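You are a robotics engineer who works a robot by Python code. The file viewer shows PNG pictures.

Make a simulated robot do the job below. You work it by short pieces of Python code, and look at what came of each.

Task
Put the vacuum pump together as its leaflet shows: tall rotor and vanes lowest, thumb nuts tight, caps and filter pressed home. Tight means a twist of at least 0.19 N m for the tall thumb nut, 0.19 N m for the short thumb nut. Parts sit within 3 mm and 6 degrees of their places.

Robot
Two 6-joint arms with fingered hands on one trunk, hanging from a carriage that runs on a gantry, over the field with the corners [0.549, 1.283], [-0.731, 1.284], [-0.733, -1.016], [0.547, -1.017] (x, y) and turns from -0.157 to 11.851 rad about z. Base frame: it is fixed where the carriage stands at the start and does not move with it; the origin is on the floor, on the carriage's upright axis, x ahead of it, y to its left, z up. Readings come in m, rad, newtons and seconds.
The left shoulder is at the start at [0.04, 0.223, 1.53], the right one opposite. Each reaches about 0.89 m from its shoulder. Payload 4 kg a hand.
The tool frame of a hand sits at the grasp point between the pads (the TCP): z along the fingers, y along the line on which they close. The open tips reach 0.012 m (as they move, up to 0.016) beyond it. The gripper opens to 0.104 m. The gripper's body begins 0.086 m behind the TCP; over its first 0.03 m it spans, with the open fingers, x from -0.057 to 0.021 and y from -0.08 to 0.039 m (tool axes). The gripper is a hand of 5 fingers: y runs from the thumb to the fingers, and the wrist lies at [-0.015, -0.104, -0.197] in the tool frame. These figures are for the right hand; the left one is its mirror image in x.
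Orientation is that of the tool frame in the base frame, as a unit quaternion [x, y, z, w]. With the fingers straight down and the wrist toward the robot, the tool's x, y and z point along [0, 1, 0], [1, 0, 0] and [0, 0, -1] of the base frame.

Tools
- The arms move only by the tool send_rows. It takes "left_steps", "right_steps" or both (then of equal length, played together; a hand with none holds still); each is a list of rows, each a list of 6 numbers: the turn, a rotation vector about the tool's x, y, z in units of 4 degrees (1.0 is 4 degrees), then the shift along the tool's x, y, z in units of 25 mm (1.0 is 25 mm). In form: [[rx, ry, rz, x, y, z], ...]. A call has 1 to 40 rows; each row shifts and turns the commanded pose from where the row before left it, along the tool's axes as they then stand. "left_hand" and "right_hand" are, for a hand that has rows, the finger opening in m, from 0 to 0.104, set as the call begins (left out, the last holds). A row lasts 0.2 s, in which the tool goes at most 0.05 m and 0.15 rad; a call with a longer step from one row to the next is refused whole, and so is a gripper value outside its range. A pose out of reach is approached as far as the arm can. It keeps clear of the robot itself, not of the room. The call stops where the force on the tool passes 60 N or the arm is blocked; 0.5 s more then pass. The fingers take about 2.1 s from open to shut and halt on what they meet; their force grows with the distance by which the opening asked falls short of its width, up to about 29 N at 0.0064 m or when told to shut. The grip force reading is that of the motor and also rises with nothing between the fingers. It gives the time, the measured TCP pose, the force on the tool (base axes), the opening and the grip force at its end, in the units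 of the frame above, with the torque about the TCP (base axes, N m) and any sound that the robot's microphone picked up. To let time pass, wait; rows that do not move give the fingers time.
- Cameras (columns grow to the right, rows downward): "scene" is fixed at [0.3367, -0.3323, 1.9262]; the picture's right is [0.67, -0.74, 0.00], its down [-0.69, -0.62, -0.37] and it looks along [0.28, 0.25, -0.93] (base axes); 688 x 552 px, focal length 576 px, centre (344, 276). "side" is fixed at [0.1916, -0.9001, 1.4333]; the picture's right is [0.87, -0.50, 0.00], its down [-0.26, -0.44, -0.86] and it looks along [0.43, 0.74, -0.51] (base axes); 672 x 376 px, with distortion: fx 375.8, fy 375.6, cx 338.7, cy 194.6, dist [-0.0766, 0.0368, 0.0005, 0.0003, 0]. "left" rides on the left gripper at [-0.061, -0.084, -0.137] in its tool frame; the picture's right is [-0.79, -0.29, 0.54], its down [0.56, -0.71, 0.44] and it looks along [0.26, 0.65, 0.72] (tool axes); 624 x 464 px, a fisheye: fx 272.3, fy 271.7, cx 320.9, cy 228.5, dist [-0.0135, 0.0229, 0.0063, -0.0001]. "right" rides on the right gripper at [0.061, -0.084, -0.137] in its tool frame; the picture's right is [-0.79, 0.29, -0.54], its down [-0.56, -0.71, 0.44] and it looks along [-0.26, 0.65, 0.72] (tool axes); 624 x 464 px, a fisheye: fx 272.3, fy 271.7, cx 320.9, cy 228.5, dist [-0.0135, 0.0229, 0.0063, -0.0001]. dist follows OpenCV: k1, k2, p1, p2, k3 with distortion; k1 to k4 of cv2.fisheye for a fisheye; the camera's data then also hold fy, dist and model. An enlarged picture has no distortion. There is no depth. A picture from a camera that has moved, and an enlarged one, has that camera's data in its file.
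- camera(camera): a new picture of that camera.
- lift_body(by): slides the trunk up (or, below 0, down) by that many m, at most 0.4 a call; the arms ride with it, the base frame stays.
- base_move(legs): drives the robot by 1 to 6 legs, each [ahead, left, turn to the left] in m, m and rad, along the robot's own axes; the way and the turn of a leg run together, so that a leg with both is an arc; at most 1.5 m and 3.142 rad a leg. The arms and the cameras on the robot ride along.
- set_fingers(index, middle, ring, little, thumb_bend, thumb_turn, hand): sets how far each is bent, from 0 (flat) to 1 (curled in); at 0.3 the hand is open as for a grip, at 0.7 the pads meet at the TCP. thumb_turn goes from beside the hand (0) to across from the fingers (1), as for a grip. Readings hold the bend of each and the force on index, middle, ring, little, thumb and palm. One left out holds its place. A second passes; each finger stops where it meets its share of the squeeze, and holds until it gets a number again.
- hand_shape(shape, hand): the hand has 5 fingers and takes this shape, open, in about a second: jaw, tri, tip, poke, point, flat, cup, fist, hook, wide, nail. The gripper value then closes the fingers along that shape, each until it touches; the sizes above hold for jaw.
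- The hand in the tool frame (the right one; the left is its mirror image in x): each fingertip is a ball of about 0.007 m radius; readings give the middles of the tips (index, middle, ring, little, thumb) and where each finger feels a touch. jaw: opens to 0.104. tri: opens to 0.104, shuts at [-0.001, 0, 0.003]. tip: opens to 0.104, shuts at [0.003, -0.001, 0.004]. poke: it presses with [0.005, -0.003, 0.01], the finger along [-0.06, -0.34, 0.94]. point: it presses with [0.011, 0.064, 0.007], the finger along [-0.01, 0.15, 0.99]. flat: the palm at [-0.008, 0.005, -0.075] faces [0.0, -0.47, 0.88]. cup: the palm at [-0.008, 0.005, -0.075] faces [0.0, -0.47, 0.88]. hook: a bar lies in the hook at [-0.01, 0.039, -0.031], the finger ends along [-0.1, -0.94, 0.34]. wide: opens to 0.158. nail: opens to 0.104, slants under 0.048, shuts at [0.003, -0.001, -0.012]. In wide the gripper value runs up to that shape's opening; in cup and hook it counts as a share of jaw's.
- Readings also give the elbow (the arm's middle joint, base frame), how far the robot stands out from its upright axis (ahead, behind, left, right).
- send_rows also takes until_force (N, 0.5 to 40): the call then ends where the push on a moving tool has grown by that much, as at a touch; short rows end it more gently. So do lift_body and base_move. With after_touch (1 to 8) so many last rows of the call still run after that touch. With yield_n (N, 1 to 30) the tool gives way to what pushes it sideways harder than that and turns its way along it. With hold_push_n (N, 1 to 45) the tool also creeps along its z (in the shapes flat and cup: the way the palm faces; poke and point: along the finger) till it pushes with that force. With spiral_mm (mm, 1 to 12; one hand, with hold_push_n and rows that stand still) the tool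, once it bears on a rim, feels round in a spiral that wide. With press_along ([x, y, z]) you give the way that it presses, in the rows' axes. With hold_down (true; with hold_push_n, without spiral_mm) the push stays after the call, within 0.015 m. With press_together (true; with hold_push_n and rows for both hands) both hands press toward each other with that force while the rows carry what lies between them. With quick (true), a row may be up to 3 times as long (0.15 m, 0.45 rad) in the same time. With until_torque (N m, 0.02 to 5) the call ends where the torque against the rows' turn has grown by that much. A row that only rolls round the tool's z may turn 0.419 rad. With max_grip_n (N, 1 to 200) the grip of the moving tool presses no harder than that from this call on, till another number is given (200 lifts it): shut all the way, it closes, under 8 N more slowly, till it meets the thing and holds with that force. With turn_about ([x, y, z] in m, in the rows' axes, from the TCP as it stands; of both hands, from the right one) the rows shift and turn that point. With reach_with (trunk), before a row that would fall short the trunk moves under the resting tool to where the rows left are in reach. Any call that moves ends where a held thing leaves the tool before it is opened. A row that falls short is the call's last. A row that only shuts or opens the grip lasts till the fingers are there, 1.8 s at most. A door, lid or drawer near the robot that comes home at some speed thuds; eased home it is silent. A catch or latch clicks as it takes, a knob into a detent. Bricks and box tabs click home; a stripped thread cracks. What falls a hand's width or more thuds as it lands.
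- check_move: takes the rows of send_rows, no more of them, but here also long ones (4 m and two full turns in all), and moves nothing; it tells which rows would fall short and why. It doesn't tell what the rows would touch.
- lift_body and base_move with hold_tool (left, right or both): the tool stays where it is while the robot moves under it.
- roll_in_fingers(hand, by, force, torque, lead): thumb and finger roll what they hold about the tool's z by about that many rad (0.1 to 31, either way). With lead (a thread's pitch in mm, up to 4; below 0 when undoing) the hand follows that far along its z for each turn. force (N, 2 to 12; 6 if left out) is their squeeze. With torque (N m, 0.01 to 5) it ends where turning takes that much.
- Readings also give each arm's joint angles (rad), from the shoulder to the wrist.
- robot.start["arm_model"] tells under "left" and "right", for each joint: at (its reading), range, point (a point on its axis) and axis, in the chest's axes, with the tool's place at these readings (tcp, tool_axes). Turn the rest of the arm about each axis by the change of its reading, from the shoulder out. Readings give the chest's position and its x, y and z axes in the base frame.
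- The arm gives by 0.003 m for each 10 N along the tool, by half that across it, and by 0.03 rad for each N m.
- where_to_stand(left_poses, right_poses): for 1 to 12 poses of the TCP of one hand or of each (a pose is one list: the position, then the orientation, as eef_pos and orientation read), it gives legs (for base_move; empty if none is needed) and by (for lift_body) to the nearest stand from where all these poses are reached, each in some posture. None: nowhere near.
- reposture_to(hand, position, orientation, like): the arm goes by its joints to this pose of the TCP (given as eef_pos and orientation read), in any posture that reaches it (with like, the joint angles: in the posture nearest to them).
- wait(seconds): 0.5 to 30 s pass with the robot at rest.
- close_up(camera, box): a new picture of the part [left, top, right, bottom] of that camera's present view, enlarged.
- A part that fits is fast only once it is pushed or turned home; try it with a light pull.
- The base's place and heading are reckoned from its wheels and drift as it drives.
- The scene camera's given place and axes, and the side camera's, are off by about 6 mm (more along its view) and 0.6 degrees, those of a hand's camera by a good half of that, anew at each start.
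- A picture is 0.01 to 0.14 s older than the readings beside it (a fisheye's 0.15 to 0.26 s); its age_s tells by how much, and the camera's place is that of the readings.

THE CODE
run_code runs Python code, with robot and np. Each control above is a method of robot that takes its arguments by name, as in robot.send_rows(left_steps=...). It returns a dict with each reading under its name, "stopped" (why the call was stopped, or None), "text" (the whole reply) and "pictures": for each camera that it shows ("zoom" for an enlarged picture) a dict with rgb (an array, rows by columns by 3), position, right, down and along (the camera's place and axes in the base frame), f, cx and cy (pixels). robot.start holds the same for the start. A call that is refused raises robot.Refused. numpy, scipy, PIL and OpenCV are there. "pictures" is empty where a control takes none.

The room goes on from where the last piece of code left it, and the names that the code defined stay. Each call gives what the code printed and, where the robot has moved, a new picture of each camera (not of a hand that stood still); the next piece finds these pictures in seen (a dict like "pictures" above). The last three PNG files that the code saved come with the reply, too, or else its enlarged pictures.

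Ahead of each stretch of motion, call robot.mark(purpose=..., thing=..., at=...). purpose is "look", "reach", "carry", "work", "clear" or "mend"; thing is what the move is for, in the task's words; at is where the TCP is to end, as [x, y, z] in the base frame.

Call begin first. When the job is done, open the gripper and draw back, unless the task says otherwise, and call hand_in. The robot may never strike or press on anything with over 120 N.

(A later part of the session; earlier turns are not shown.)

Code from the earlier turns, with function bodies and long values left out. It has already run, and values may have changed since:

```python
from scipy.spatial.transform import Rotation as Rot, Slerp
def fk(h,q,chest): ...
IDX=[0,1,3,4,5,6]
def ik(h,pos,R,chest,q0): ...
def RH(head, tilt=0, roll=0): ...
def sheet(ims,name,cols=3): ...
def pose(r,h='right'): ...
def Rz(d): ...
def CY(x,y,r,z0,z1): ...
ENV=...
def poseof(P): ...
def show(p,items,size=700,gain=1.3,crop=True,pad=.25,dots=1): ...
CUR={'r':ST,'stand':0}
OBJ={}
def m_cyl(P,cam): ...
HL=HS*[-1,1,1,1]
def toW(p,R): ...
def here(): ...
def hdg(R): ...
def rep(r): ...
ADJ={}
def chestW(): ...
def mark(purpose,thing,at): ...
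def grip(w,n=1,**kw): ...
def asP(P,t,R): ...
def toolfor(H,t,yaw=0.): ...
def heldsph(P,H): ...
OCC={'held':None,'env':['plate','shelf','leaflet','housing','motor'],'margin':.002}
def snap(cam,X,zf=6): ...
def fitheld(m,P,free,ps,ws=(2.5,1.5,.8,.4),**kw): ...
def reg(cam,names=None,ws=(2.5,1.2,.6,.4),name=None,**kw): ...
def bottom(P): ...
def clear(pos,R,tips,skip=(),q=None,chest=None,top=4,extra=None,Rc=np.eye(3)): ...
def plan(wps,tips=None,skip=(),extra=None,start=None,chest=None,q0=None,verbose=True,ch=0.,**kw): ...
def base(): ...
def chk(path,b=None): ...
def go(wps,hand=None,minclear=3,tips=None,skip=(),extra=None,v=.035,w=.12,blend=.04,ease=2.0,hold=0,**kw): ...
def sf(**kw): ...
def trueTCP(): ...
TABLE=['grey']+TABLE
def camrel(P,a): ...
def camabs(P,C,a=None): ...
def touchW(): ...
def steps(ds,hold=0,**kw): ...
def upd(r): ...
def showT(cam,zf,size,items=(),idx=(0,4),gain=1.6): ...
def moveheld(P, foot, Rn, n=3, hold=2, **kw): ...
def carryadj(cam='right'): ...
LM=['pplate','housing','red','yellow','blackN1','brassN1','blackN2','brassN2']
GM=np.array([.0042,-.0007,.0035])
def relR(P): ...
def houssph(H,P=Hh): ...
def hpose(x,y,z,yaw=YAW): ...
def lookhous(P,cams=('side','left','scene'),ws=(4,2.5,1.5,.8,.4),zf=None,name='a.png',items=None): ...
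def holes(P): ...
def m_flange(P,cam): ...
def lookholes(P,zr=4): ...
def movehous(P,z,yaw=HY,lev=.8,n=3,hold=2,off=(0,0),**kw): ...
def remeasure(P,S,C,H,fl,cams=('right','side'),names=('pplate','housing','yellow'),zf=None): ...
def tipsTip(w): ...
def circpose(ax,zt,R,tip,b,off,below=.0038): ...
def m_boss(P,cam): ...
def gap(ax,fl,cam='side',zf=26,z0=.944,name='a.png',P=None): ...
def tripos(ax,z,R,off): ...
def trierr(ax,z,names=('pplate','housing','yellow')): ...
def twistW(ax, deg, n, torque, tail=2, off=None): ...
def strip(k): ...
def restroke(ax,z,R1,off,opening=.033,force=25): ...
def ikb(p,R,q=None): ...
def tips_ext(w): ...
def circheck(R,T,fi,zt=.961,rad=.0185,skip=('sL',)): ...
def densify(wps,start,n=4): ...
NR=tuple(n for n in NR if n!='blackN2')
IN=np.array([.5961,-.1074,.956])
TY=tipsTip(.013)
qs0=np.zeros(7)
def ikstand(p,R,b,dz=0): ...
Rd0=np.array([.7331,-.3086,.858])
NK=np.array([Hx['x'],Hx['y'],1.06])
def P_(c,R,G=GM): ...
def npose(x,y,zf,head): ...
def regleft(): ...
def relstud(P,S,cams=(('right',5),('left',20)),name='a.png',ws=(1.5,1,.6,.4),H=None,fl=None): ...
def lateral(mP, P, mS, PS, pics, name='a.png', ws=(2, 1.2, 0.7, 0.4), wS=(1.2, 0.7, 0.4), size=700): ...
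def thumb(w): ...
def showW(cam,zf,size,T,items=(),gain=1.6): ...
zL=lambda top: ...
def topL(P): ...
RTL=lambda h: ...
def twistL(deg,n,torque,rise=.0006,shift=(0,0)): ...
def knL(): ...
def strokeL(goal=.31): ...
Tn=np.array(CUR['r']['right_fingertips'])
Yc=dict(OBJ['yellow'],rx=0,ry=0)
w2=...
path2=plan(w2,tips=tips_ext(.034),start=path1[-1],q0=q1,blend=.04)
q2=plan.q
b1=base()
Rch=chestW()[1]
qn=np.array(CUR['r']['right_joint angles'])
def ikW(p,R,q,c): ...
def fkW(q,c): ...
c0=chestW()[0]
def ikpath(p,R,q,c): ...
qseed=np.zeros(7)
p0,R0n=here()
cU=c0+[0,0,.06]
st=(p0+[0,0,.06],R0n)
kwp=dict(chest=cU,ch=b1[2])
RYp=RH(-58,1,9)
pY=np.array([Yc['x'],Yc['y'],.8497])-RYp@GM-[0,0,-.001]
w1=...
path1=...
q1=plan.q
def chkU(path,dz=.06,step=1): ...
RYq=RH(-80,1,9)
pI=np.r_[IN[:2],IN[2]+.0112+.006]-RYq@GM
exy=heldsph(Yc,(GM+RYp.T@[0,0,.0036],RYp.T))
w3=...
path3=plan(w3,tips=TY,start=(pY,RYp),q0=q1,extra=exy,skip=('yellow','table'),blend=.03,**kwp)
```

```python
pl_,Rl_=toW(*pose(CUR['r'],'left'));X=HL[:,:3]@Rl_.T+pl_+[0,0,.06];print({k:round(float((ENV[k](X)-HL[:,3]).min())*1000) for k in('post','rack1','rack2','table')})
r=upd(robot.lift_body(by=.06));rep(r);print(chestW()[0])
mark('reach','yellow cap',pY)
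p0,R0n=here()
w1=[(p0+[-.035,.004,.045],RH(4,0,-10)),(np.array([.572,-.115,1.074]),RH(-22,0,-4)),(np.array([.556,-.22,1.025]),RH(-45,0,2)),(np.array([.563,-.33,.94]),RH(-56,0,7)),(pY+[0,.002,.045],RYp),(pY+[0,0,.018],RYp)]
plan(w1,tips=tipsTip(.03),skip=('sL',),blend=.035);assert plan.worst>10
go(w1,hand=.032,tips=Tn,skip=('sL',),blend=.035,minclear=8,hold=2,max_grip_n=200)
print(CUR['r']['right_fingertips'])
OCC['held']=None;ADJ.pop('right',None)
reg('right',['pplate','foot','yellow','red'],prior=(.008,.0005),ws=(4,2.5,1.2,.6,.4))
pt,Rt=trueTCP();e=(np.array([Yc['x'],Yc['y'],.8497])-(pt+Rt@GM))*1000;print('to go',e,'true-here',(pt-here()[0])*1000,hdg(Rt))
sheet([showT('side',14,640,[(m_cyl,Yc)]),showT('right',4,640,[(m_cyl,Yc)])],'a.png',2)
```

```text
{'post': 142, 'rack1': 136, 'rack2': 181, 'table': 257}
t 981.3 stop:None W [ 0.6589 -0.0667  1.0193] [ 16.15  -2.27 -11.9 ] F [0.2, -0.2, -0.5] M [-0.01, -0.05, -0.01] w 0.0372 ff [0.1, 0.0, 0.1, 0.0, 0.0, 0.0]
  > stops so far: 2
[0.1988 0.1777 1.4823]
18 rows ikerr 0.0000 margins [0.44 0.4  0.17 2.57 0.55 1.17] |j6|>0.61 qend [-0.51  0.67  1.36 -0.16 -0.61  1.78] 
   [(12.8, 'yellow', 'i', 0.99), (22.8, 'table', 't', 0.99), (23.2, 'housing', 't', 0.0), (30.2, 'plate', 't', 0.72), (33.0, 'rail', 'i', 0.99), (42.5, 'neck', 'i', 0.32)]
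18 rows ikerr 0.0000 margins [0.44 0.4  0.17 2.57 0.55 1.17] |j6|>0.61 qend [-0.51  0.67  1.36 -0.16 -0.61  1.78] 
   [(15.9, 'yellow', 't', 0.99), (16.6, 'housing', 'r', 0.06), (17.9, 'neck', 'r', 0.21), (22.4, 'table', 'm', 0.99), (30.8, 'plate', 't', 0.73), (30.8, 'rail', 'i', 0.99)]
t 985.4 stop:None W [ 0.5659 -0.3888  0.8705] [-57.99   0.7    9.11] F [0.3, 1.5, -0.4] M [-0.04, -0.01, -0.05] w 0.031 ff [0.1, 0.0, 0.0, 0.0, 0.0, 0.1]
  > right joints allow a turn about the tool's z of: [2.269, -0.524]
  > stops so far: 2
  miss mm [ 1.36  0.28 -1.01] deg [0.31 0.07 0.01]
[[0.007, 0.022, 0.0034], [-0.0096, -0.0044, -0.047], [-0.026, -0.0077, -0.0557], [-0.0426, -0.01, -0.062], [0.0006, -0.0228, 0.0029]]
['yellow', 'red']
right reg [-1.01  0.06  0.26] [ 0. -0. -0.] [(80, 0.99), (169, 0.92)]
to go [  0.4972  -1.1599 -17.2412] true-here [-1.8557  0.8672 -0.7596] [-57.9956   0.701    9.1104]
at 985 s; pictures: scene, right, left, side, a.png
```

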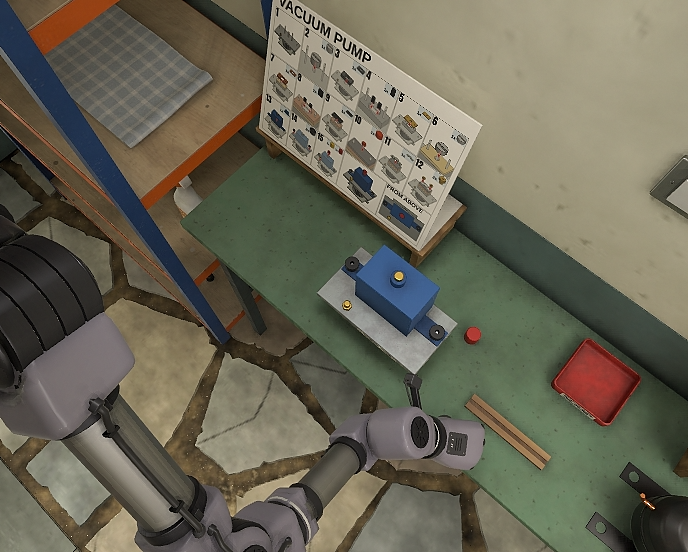

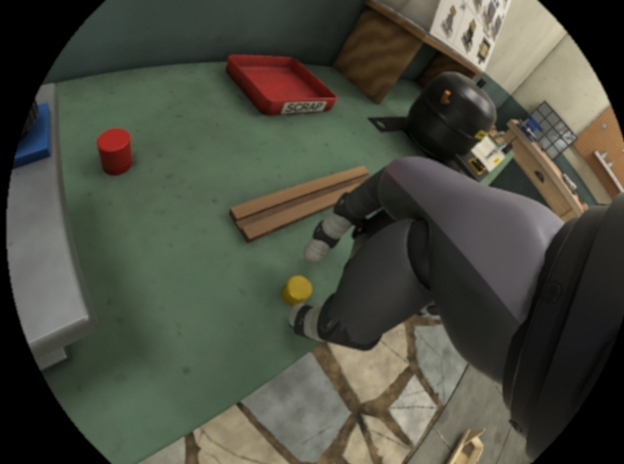

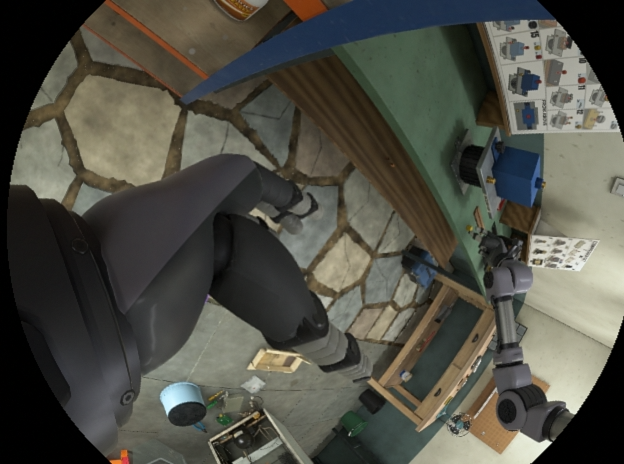

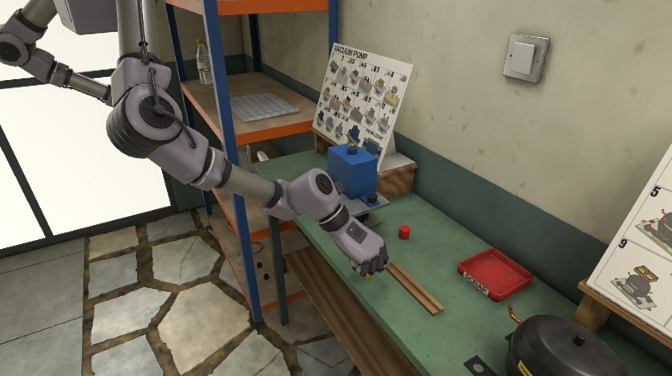

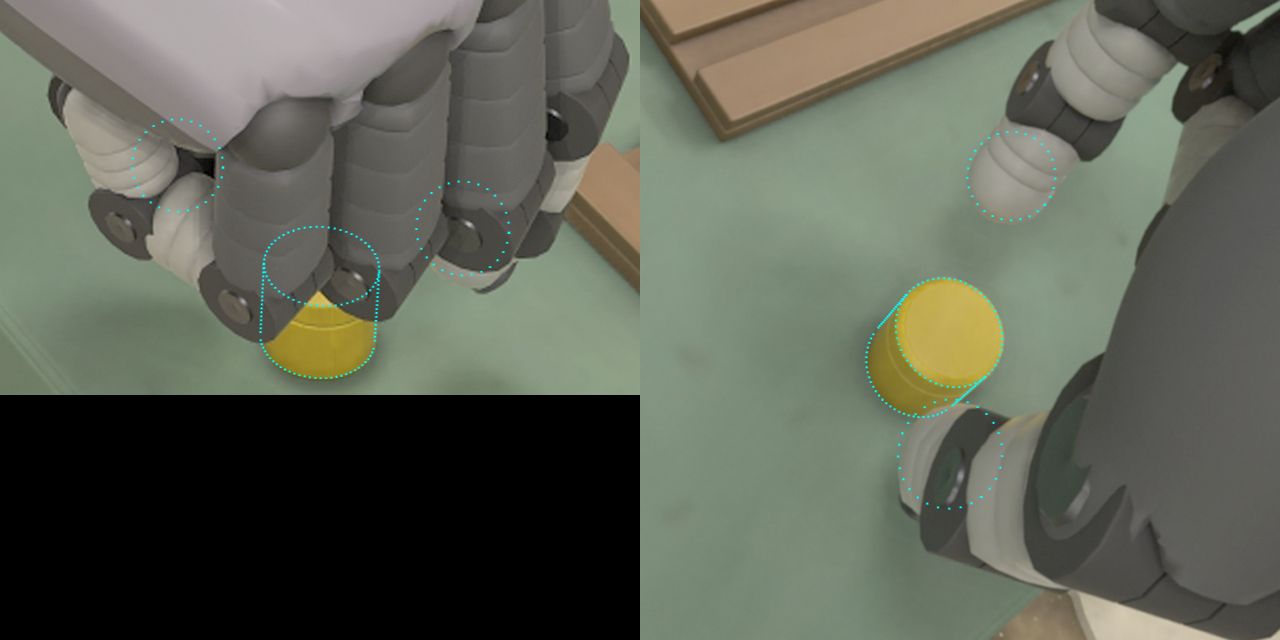

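```python
GY=np.array([.0035,-.0009,.0035])
e=(np.array([Yc['x'],Yc['y'],.8497])-(pt+Rt@GY))*1000;print(e)
steps([e*[.4,.4,.25],e*[.9,.9,.68],e*[1,1,.96]],hold=2,until_force=3)
ADJ.pop('right',None);reg('right',['yellow','red'],prior=(.008,.0005),ws=(4,2.5,1.2,.6,.4))
pt,Rt=trueTCP();e=(np.array([Yc['x'],Yc['y'],.8497])-(pt+Rt@GY))*1000;print('to go',e,'true-here',(pt-here()[0])*1000,hdg(Rt))
regleft();sheet([showT('left',16,640,[(m_cyl,Yc)]),showT('right',4,640,[(m_cyl,Yc)])],'a.png',2)
```

```text
[  1.1886  -0.962  -17.1279]
t 986.6 stop:None W [ 0.5661 -0.3876  0.8544] [-57.99   0.7    9.11] F [0.7, -0.1, -0.3] M [0.03, 0.04, -0.04] w 0.031 ff [0.1, 0.1, 0.1, 0.0, 0.1, 0.0]
  > right joints allow a turn about the tool's z of: [2.269, -0.349]
  > stops so far: 2
  tip [ 0.5841 -0.4023  0.8524] None
['yellow', 'red']
right reg [-0.55 -0.76  1.05] [-0.  -0.   0.1] [(112, 1.0), (170, 0.94)]
to go [ 0.0697 -1.5654 -0.7204] true-here [-0.9309  0.2653 -1.067 ] [-57.8919   0.702    9.1087]
left reg [ 1.95 -1.9   2.3 ] [ 0.02  0.14 -0.15] [(410, 0.89), (216, 0.67), (150, 0.97)]
at 987 s; pictures: scene, right, side, a.png
```

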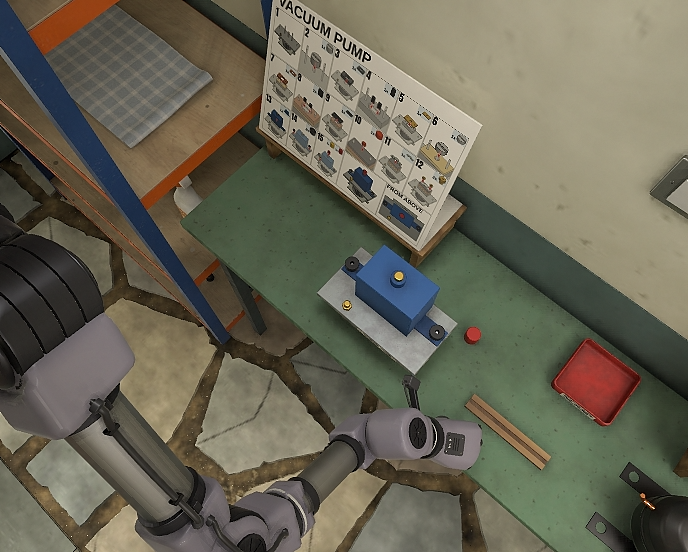

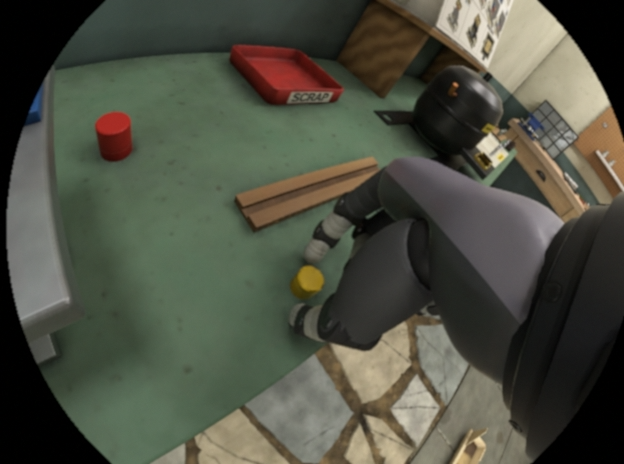

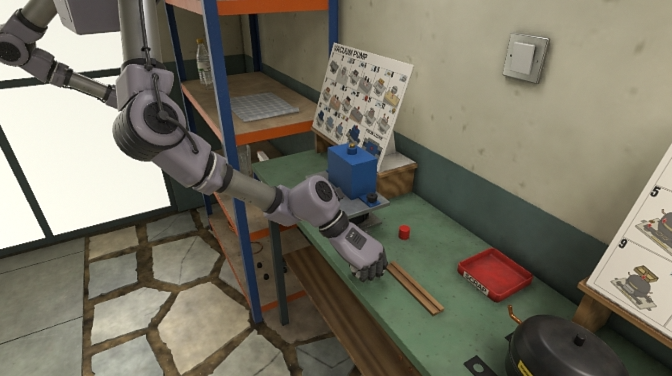

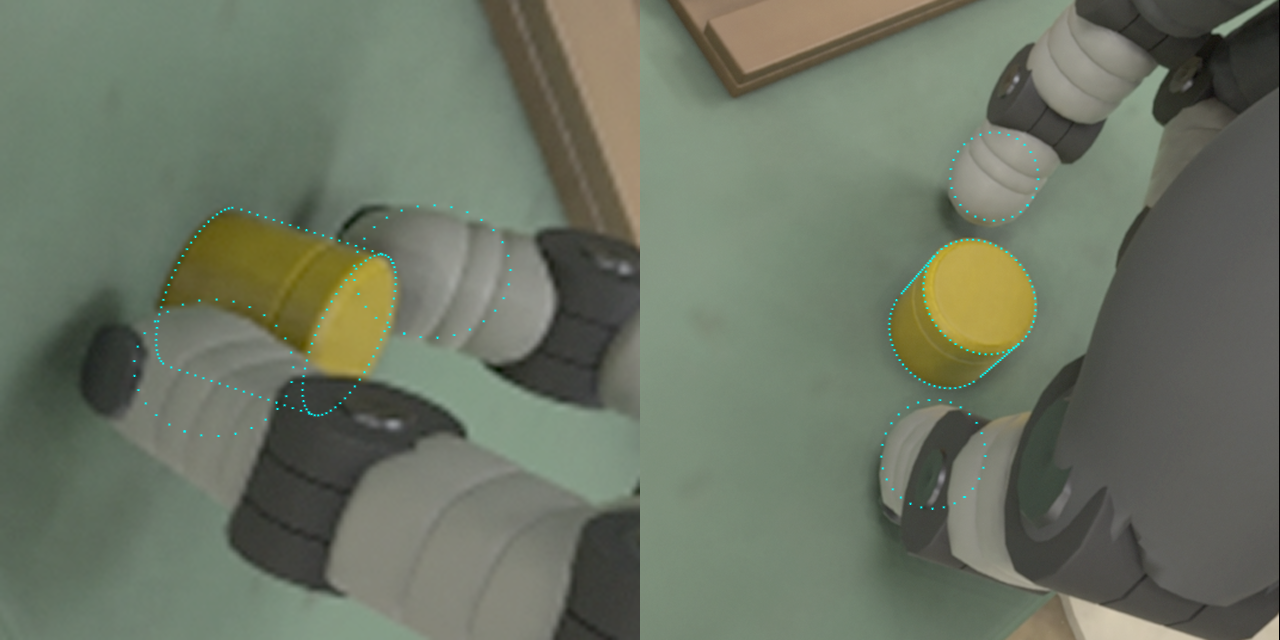

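```python
steps([[0,-1.4,-.5]],hold=1,right_hand=0.,max_grip_n=7.5)
for i in range(3):
    ff=CUR['r']['right_finger forces']
    if ff[0]>4 and ff[4]>4: break
    grip(0,2)
print(CUR['r']['right_fingertips'],touchW())
ENV.pop('yellow');TABLE.remove('yellow');LM.remove('yellow');NR=tuple(n for n in NR if n!='yellow')
mark('carry','yellow cap',pI)
steps([[0,.5,2],[0,2,8]],hold=2)
carryadj();OCC['held']=None;reg('right',['red'],prior=(.002,.0003),ws=(2.5,1.2,.6,.4));regleft()
Yh=dict(Yc,y=Yc['y']+.002,z=Yc['z']+.008,rx=0,ry=0)
ps=[snap(k,poseof(Yh)[0]-[0,0,.007],z) for k,z in(('right',6),('side',20),('left',22))]
Yh=fitheld(m_cyl,Yh,('x','y','z','rx','ry'),ps,(2.5,1.5,.8,.4));sheet([show(p,[(m_cyl,Yh)],620,pad=.8,dots=.5,gain=1.6) for p in ps],'a.png')
```

```text
t 987.5 stop:None W [ 0.567  -0.3873  0.8546] [-57.99   0.7    9.11] F [-0.2, -0.3, 0.3] M [0.02, 0.01, 0.03] w 0.0142 ff [1.6, 0.1, 0.1, 0.0, 1.3, 0.0]
  > right joints allow a turn about the tool's z of: [2.094, -0.349]
  > stops so far: 2
  tip [ 0.5801 -0.3936  0.8518] [array([ 0.575 , -0.3905,  0.8514]), None, None, None, array([ 0.5632, -0.3766,  0.852 ])]
t 988.4 stop:None W [ 0.567  -0.3873  0.8545] [-57.99   0.7    9.11] F [-0.3, -0.1, -0.5] M [0.01, 0.0, 0.04] w 0.0117 ff [6.6, 0.0, 0.0, 0.0, 6.6, 0.0]
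  > right joints allow a turn about the tool's z of: [2.094, -0.349]
  > stops so far: 2
  tips [[0.0055, 0.0116, 0.0034], [-0.0099, -0.0043, -0.0544], [-0.0254, -0.0069, -0.0626], [-0.0418, -0.0101, -0.0666], [-0.0013, -0.0164, 0.0029]] grip 7.4 bend [0.67, 0.97, 1.0, 1.0, 0.64, 1.0]
[[0.0055, 0.0116, 0.0034], [-0.0099, -0.0043, -0.0544], [-0.0254, -0.0069, -0.0626], [-0.0418, -0.0101, -0.0666], [-0.0013, -0.0164, 0.0029]] [array([ 0.5744, -0.3886,  0.8518]), None, None, None, array([ 0.5623, -0.377 ,  0.8515])]
t 989.3 stop:None W [ 0.5651 -0.3868  0.8605] [-57.99   0.7    9.11] F [-0.2, -0.6, 0.7] M [-0.02, -0.02, -0.01] w 0.0117 ff [6.9, 0.0, 0.0, 0.0, 6.8, 0.0]
  > right joints allow a turn about the tool's z of: [2.269, -0.349]
  > stops so far: 2
  tip [ 0.5763 -0.3935  0.8582] [array([ 0.5724, -0.3885,  0.8582]), None, None, None, array([ 0.5607, -0.3767,  0.8579])]
['red']
right reg [ 0.42 -1.35  1.68] [-0.  0. -0.] [(170, 0.95)]
left reg [ 1.89 -1.86  2.24] [ 0.    0.15 -0.16] [(418, 0.88), (216, 0.68), (150, 0.99)]
{'x': 565.54, 'y': -384.04, 'z': 860.25, 'rx': -1.61, 'ry': -1.6} [('right', 73, 0.99), ('side', 0, 0), ('left', 65, 0.34)]
at 989 s; pictures: scene, right, side, a.png
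```

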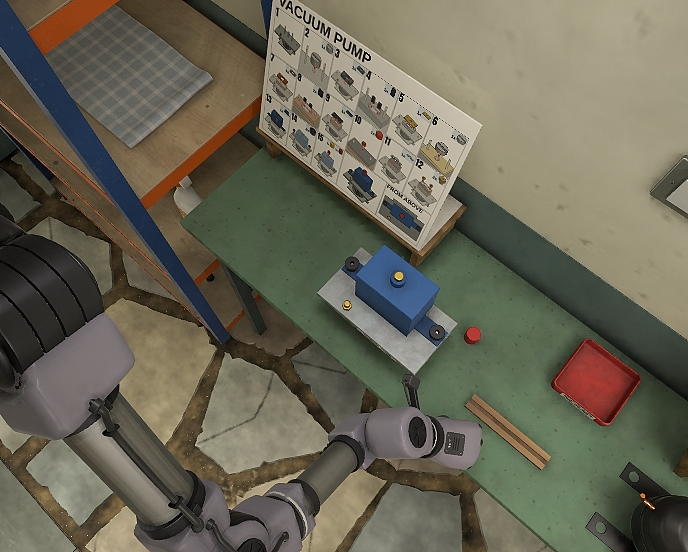

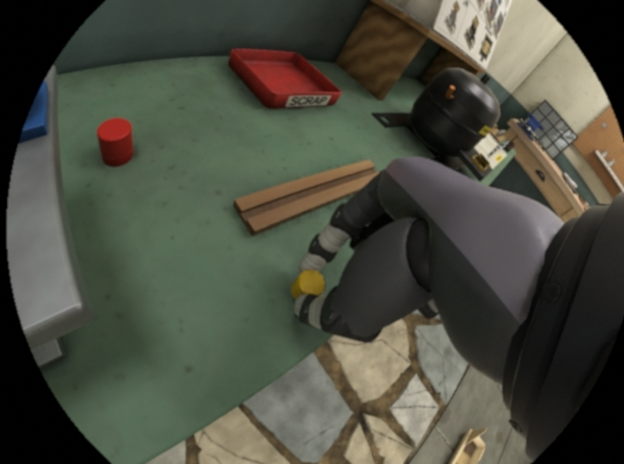

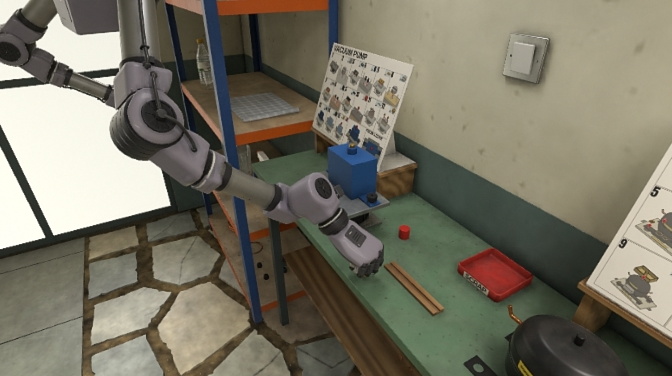

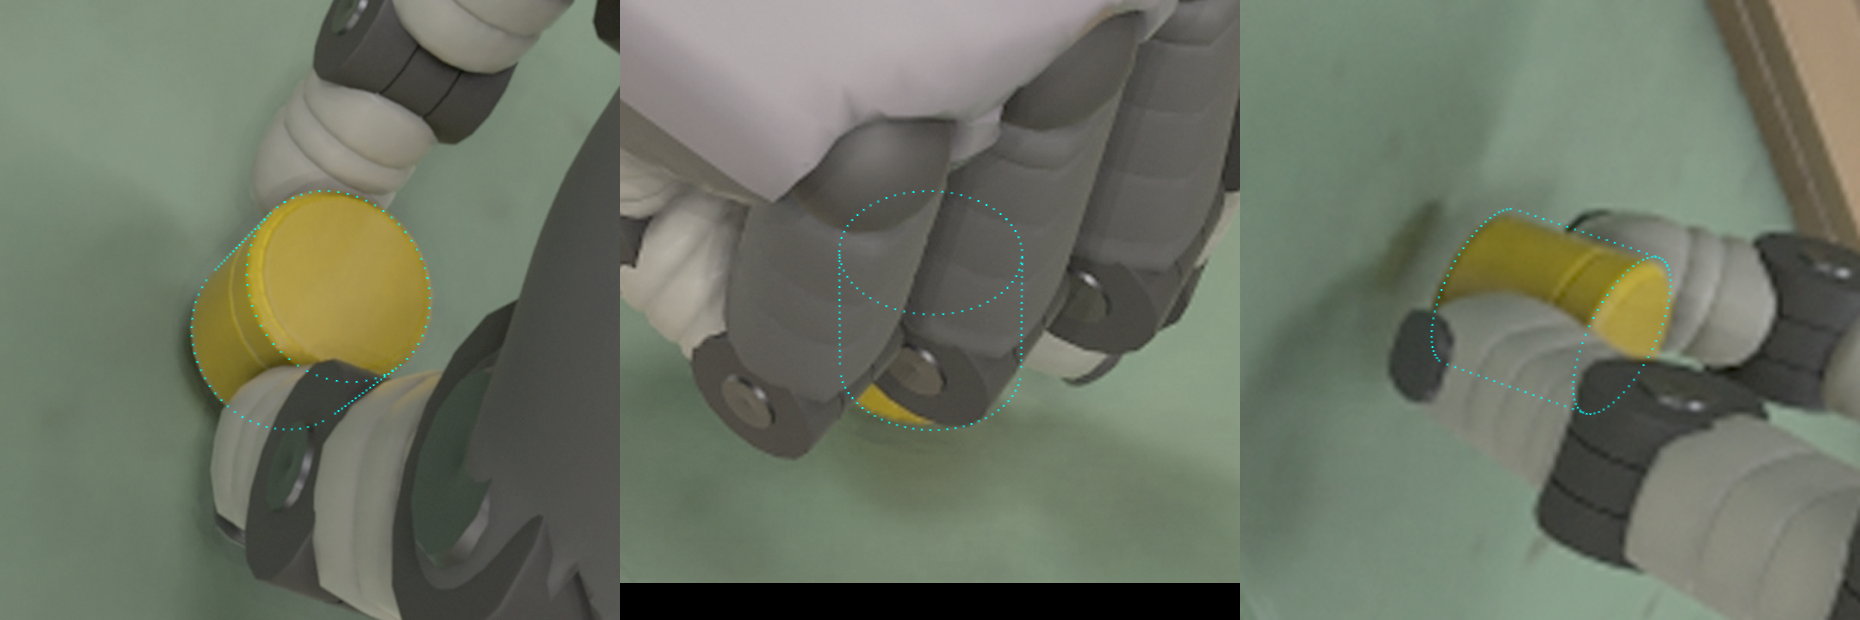

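```python
Yh=dict(Yh,rx=Yh['rx']*.6,ry=Yh['ry']*.6);HYc=relR(Yh);exy=heldsph(Yh,HYc);Cy=camrel(Yh,ADJ['right'])
def hp(H,P,x,y,zf,head):
    p,R=toolfor(H,[x,y,zf+P['h']],0);return toolfor(H,[x,y,zf+P['h']],head-hdg(R)[0])
ENV['inlet']=(lambda f,g:(lambda X:np.minimum(f(X),g(X))))(CY(*IN[:2],.009,.93,.946),CY(*IN[:2],.0058,.93,.956))
wps=[hp(HYc,Yh,.563,-.37,.89,-58),hp(HYc,Yh,.560,-.29,.958,-66),hp(HYc,Yh,.568,-.18,.98,-77),hp(HYc,Yh,IN[0]-.007,IN[1]-.005,.974,-80),hp(HYc,Yh,IN[0]-.001,IN[1],.9625,-80)]
print(hdg(wps[-1][1]))
go(wps,extra=exy,skip=('table',),blend=.03,hold=2)
p,R=here();Yr=asP(Yh,p+R@HYc[0],R@HYc[1]);X=exy.copy();X[:,:3]=X[:,:3]@R.T+p;X[:,3]+=.001;OCC['held']=X
print('by reading',np.round((bottom(Yr)-IN)*1000,2))
ADJ.pop('right',None);reg('right',['pplate','housing','foot'],prior=(.006,.0005),ws=(4,2.5,1.2,.6,.4));regleft()
Yk=camabs(Yh,Cy);print('by camera',np.round((bottom(Yk)-IN)*1000,2))
PI=dict(x=IN[0],y=IN[1],z=.9552,yaw=0.,r=.00575,h=.008,parts='v')
ps=[snap(k,IN+[0,0,.004],z) for k,z in(('right',5),('side',18),('left',18))]
sheet([show(p,[(m_cyl,Yk),(m_cyl,PI)],620,pad=.4,dots=.5,gain=1.6) for p in ps],'a.png')
```

```text
[-80.      -0.6274   8.8096]
12 rows ikerr 0.0000 margins [0.48 0.31 0.47 2.14 0.48 1.09] |j6|>0.60 qend [-0.24 -0.09  1.88 -0.72 -1.49  1.6 ] 
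   [(6.5, 'inlet', 'held', 0.98), (9.3, 'housing', 'i', 0.98), (21.1, 'plate', 'held', 0.42), (35.5, 'rail', 'i', 0.0), (37.8, 'neck', 'i', 0.98), (44.7, 'motor', 'i', 0.98)]
t 992.2 stop:None W [ 0.5965 -0.1095  0.9792] [-80.38  -0.52   8.9 ] F [-0.5, 0.3, -0.4] M [-0.03, 0.01, 0.02] w 0.0117 ff [6.8, 0.0, 0.0, 0.0, 6.8, 0.1]
  > right joints allow a turn about the tool's z of: [0.698, -3.84]
  > stops so far: 2
  miss mm [2.89 0.3  1.64] deg [-0.09 -0.11 -0.38]
by reading [1.93 0.27 8.14]
['pplate', 'housing']
right reg [ 2.63  0.77 -0.19] [-0.21  0.26 -0.36] [(69, 0.57), (405, 0.88)]
left reg [ 1.13 -2.04  2.54] [ 0.03  0.14 -0.09] [(322, 0.89), (217, 0.77), (147, 0.98)]
by camera [2.56 0.11 9.3 ]
at 992 s; pictures: scene, right, side, a.png
```

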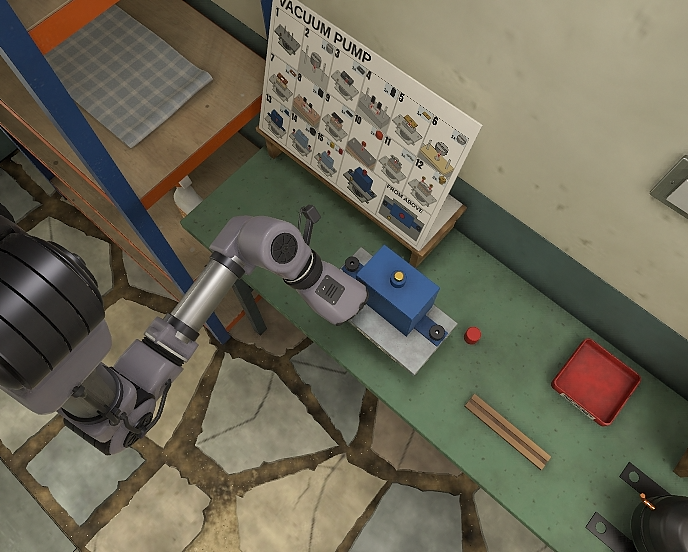

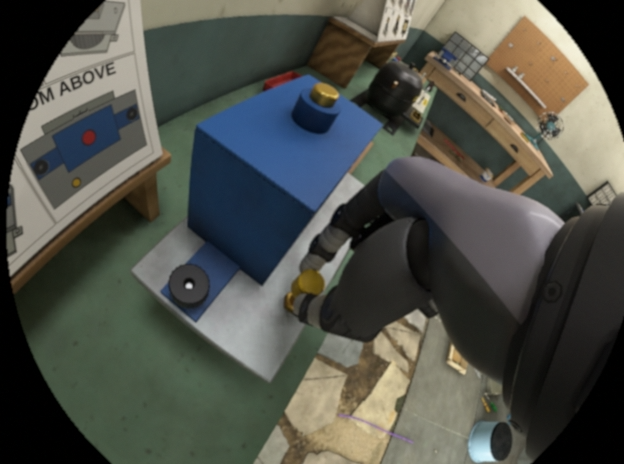

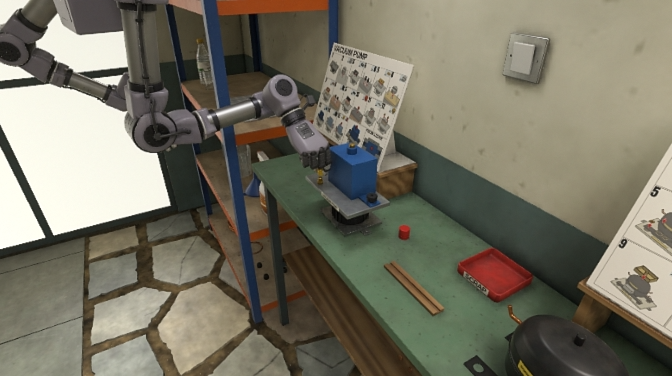

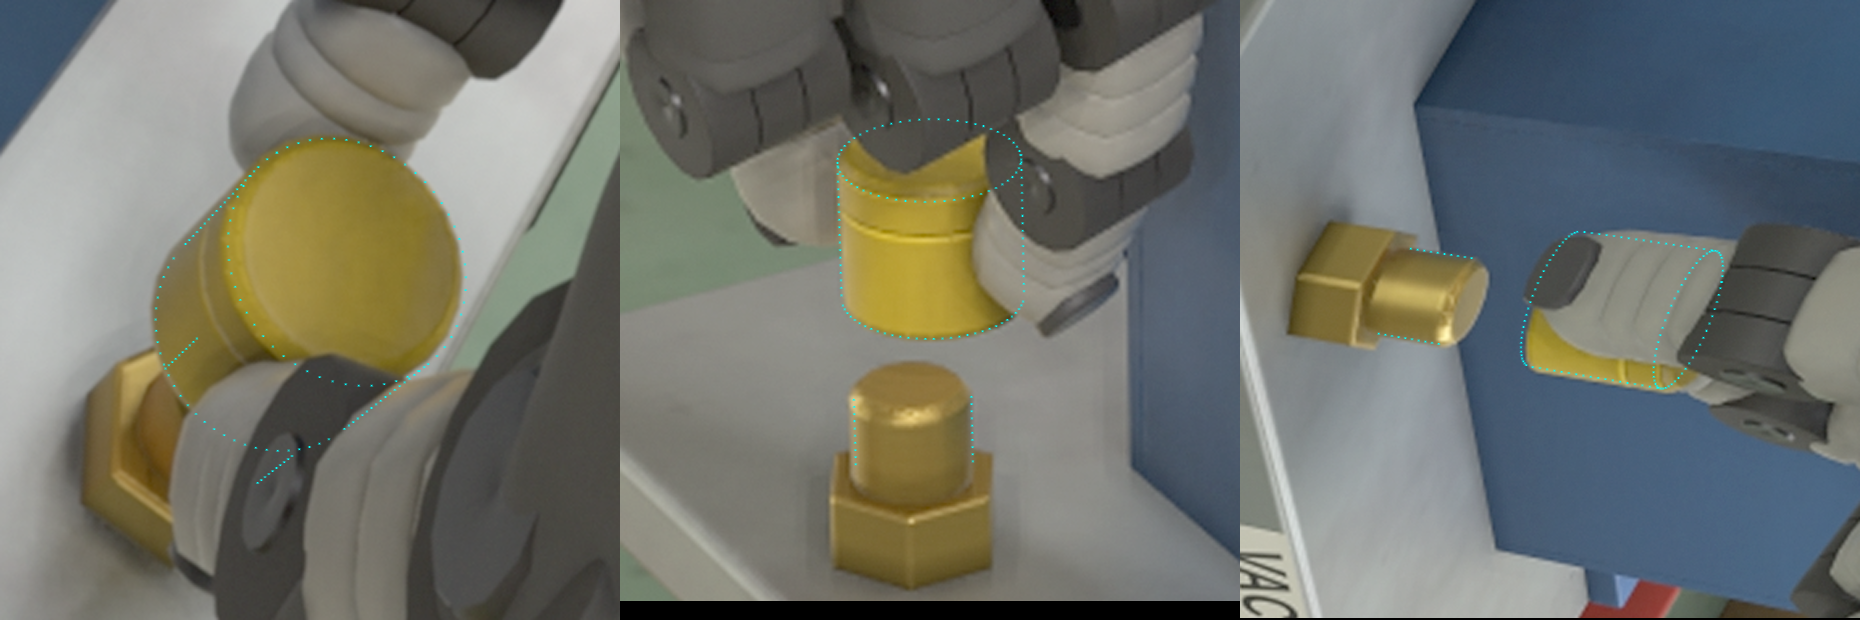

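```python
PI=dict(PI,r=.00595,z=.9545,h=.007)
mg=OCC['margin'];OCC['margin']=-.003
d,Z=lateral(m_cyl,Yk,m_cyl,PI,ps[1:],ws=(1,.6,.4),wS=(.8,.5,.3),name='b.png')
OCC['margin']=mg
Yh=dict(Yk,x=Yk['x']+(IN[0]+d[0]-bottom(Yk)[0]),y=Yk['y']+(IN[1]+d[1]-bottom(Yk)[1]),z=Yk['z']+(.9545+Z.mean()-bottom(Yk)[2]));print(np.round((bottom(Yh)-IN)*1000,2),np.degrees([Yh['rx'],Yh['ry']]))
```

```text
dirs [[-0.89, 0.45], [0.86, 0.5]] offs [-2.64  1.88] z [10.73 11.55] -> d [ 2.6  -0.72]
[ 2.6  -0.72  9.64] [-0.3047  0.1539]
at 992 s; pictures: b.png
```

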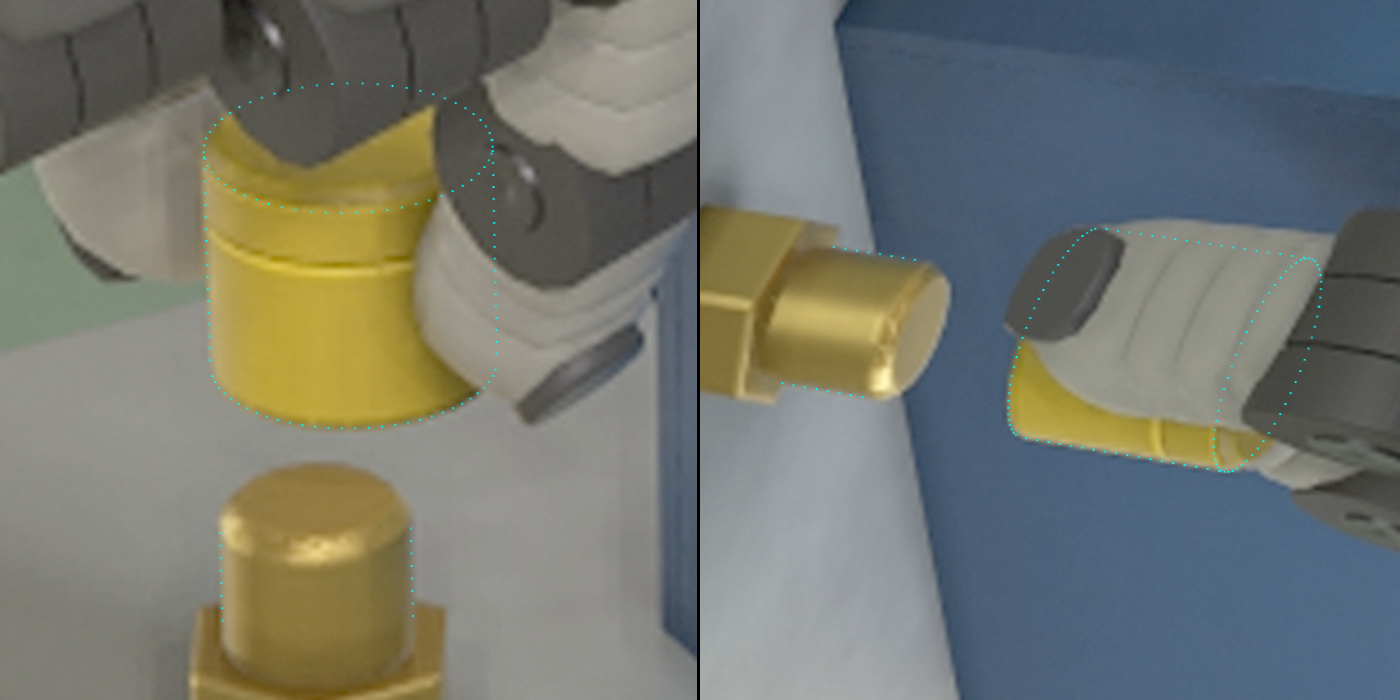

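```python
HYc=relR(Yh)
moveheld(Yh,IN+[0,0,.0024],Rz(np.degrees(Yh['yaw'])),until_force=3)
def measY(P,H):
    p,R=here();Pr=asP(P,p+R@H[0],R@H[1]);print('by reading',np.round((bottom(Pr)-IN)*1000,2));regleft()
    ps=[snap(k,IN+[0,0,.002],z) for k,z in(('side',18),('left',18))];mg=OCC['margin'];OCC['margin']=-.003;OCC['held']=None
    try: d,Z=lateral(m_cyl,Pr,m_cyl,PI,ps,ws=(2,1.2,.6,.4),wS=(1.2,.8,.5,.3))
    finally: OCC['margin']=mg
    b=bottom(Pr);Q=dict(Pr,x=Pr['x']+IN[0]+d[0]-b[0],y=Pr['y']+IN[1]+d[1]-b[1],z=Pr['z']+PI['z']+Z[0]-b[2]);print('foot-inlet',np.round((bottom(Q)-IN)*1000,2));return Q
Yh=measY(Yh,HYc)
```

```text
t 993.4 stop:None W [ 0.5927 -0.1104  0.9714] [-80.34  -0.93   9.52] F [-0.6, -0.4, -0.2] M [-0.02, -0.03, -0.02] w 0.0117 ff [6.7, 0.0, 0.0, 0.0, 6.7, 0.1]
  > right joints allow a turn about the tool's z of: [0.698, -3.84]
  > stops so far: 2
by reading [-1.07 -1.5   1.87]
left reg [ 0.41 -2.27  2.58] [ 0.06  0.1  -0.04] [(324, 0.85), (216, 0.77), (146, 0.96)]
dirs [[-0.89, 0.45], [0.86, 0.51]] offs [ 0.08 -0.05] z [4.8  3.29] -> d [-0.07  0.03]
foot-inlet [-0.07  0.03  3.3 ]
at 993 s; pictures: scene, right, side, a.png
```

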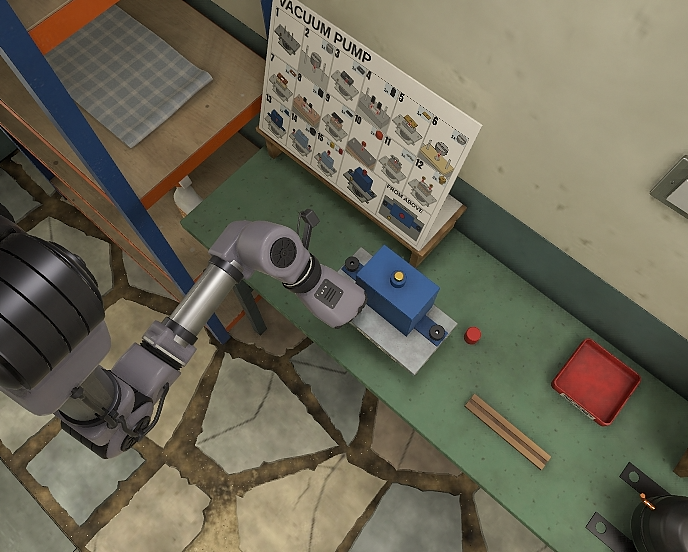

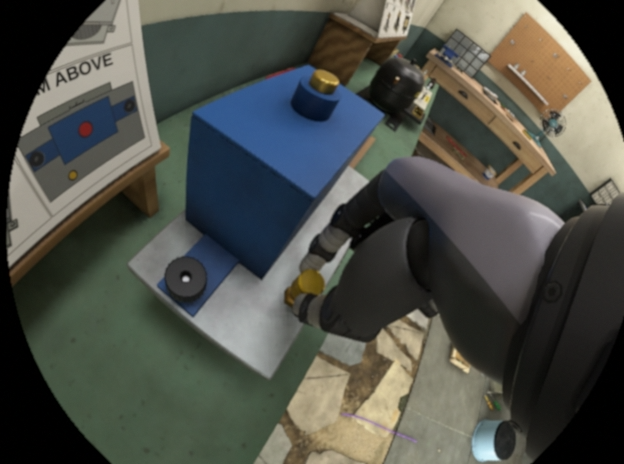

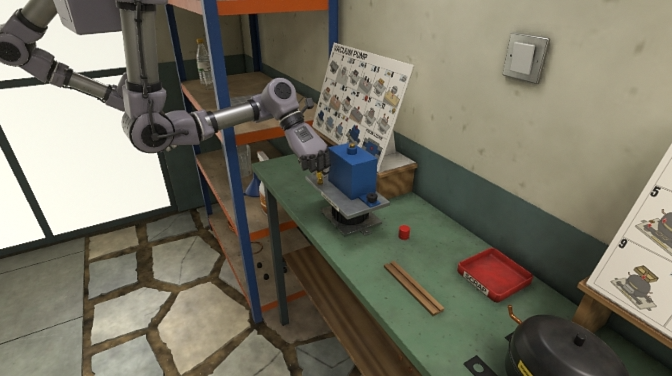

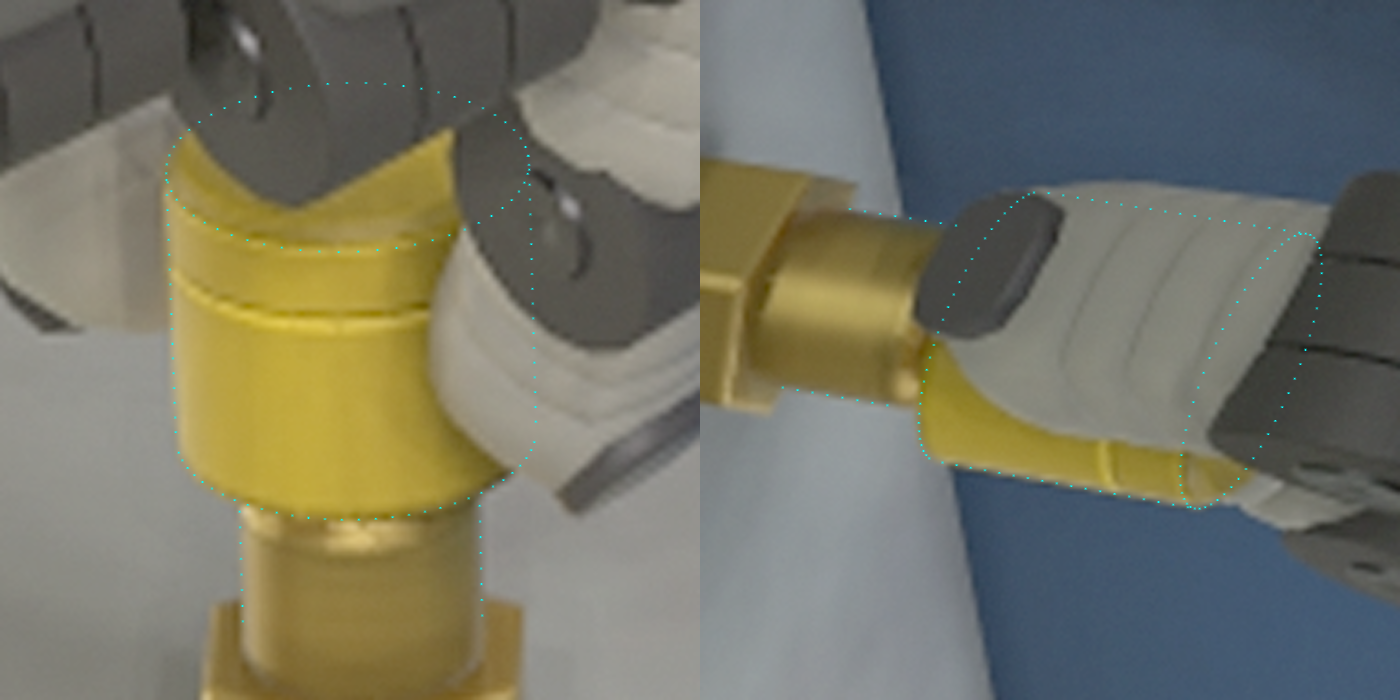

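```python
HYc=relR(Yh);zY0=here()[0][2]
steps([[0,0,-d] for d in(1.5,3.5,5.5,7.5,9.5,11.5,13,14.5)],hold=1,until_force=4)
print('went down',(zY0-here()[0][2])*1000)
Yh=measY(Yh,HYc)
```

```text
t 995.6 stop:stopped in row 8 (right hand): the force on the tool changed by as much as was asked; the commanded pose now lies on the row's line, as far along as the tool got W [ 0.5929 -0.1101  0.9618] [-80.35  -0.8    9.62] F [1.2, -1.3, 1.0] M [0.02, 0.0, -0.01] w 0.0118 ff [8.4, 0.1, 0.0, 0.0, 6.7, 0.0]
  > right joints allow a turn about the tool's z of: [0.873, -3.84]
  > stops so far: 2
  > stopped in row 8 (right hand): the force on the tool changed by as much as was asked; the commanded pose now lies on the row's line, as far along as the tool got
  tip [ 0.6008 -0.1191  0.9584] [array([ 0.5991, -0.1165,  0.9595]), None, None, None, array([ 0.593 , -0.1   ,  0.9602])]
went down 9.600000000000053
by reading [ 0.16  0.31 -6.3 ]
left reg [ 2.02 -1.34  2.16] [ 0.    0.15 -0.18] [(285, 0.86), (210, 0.78), (148, 0.98)]
dirs [[-0.89, 0.45], [0.86, 0.5]] offs [0.28 0.31] z [-6.73 -5.12] -> d [-0.    0.61]
foot-inlet [-0.    0.61 -8.23]
at 996 s; pictures: scene, right, side, a.png
```

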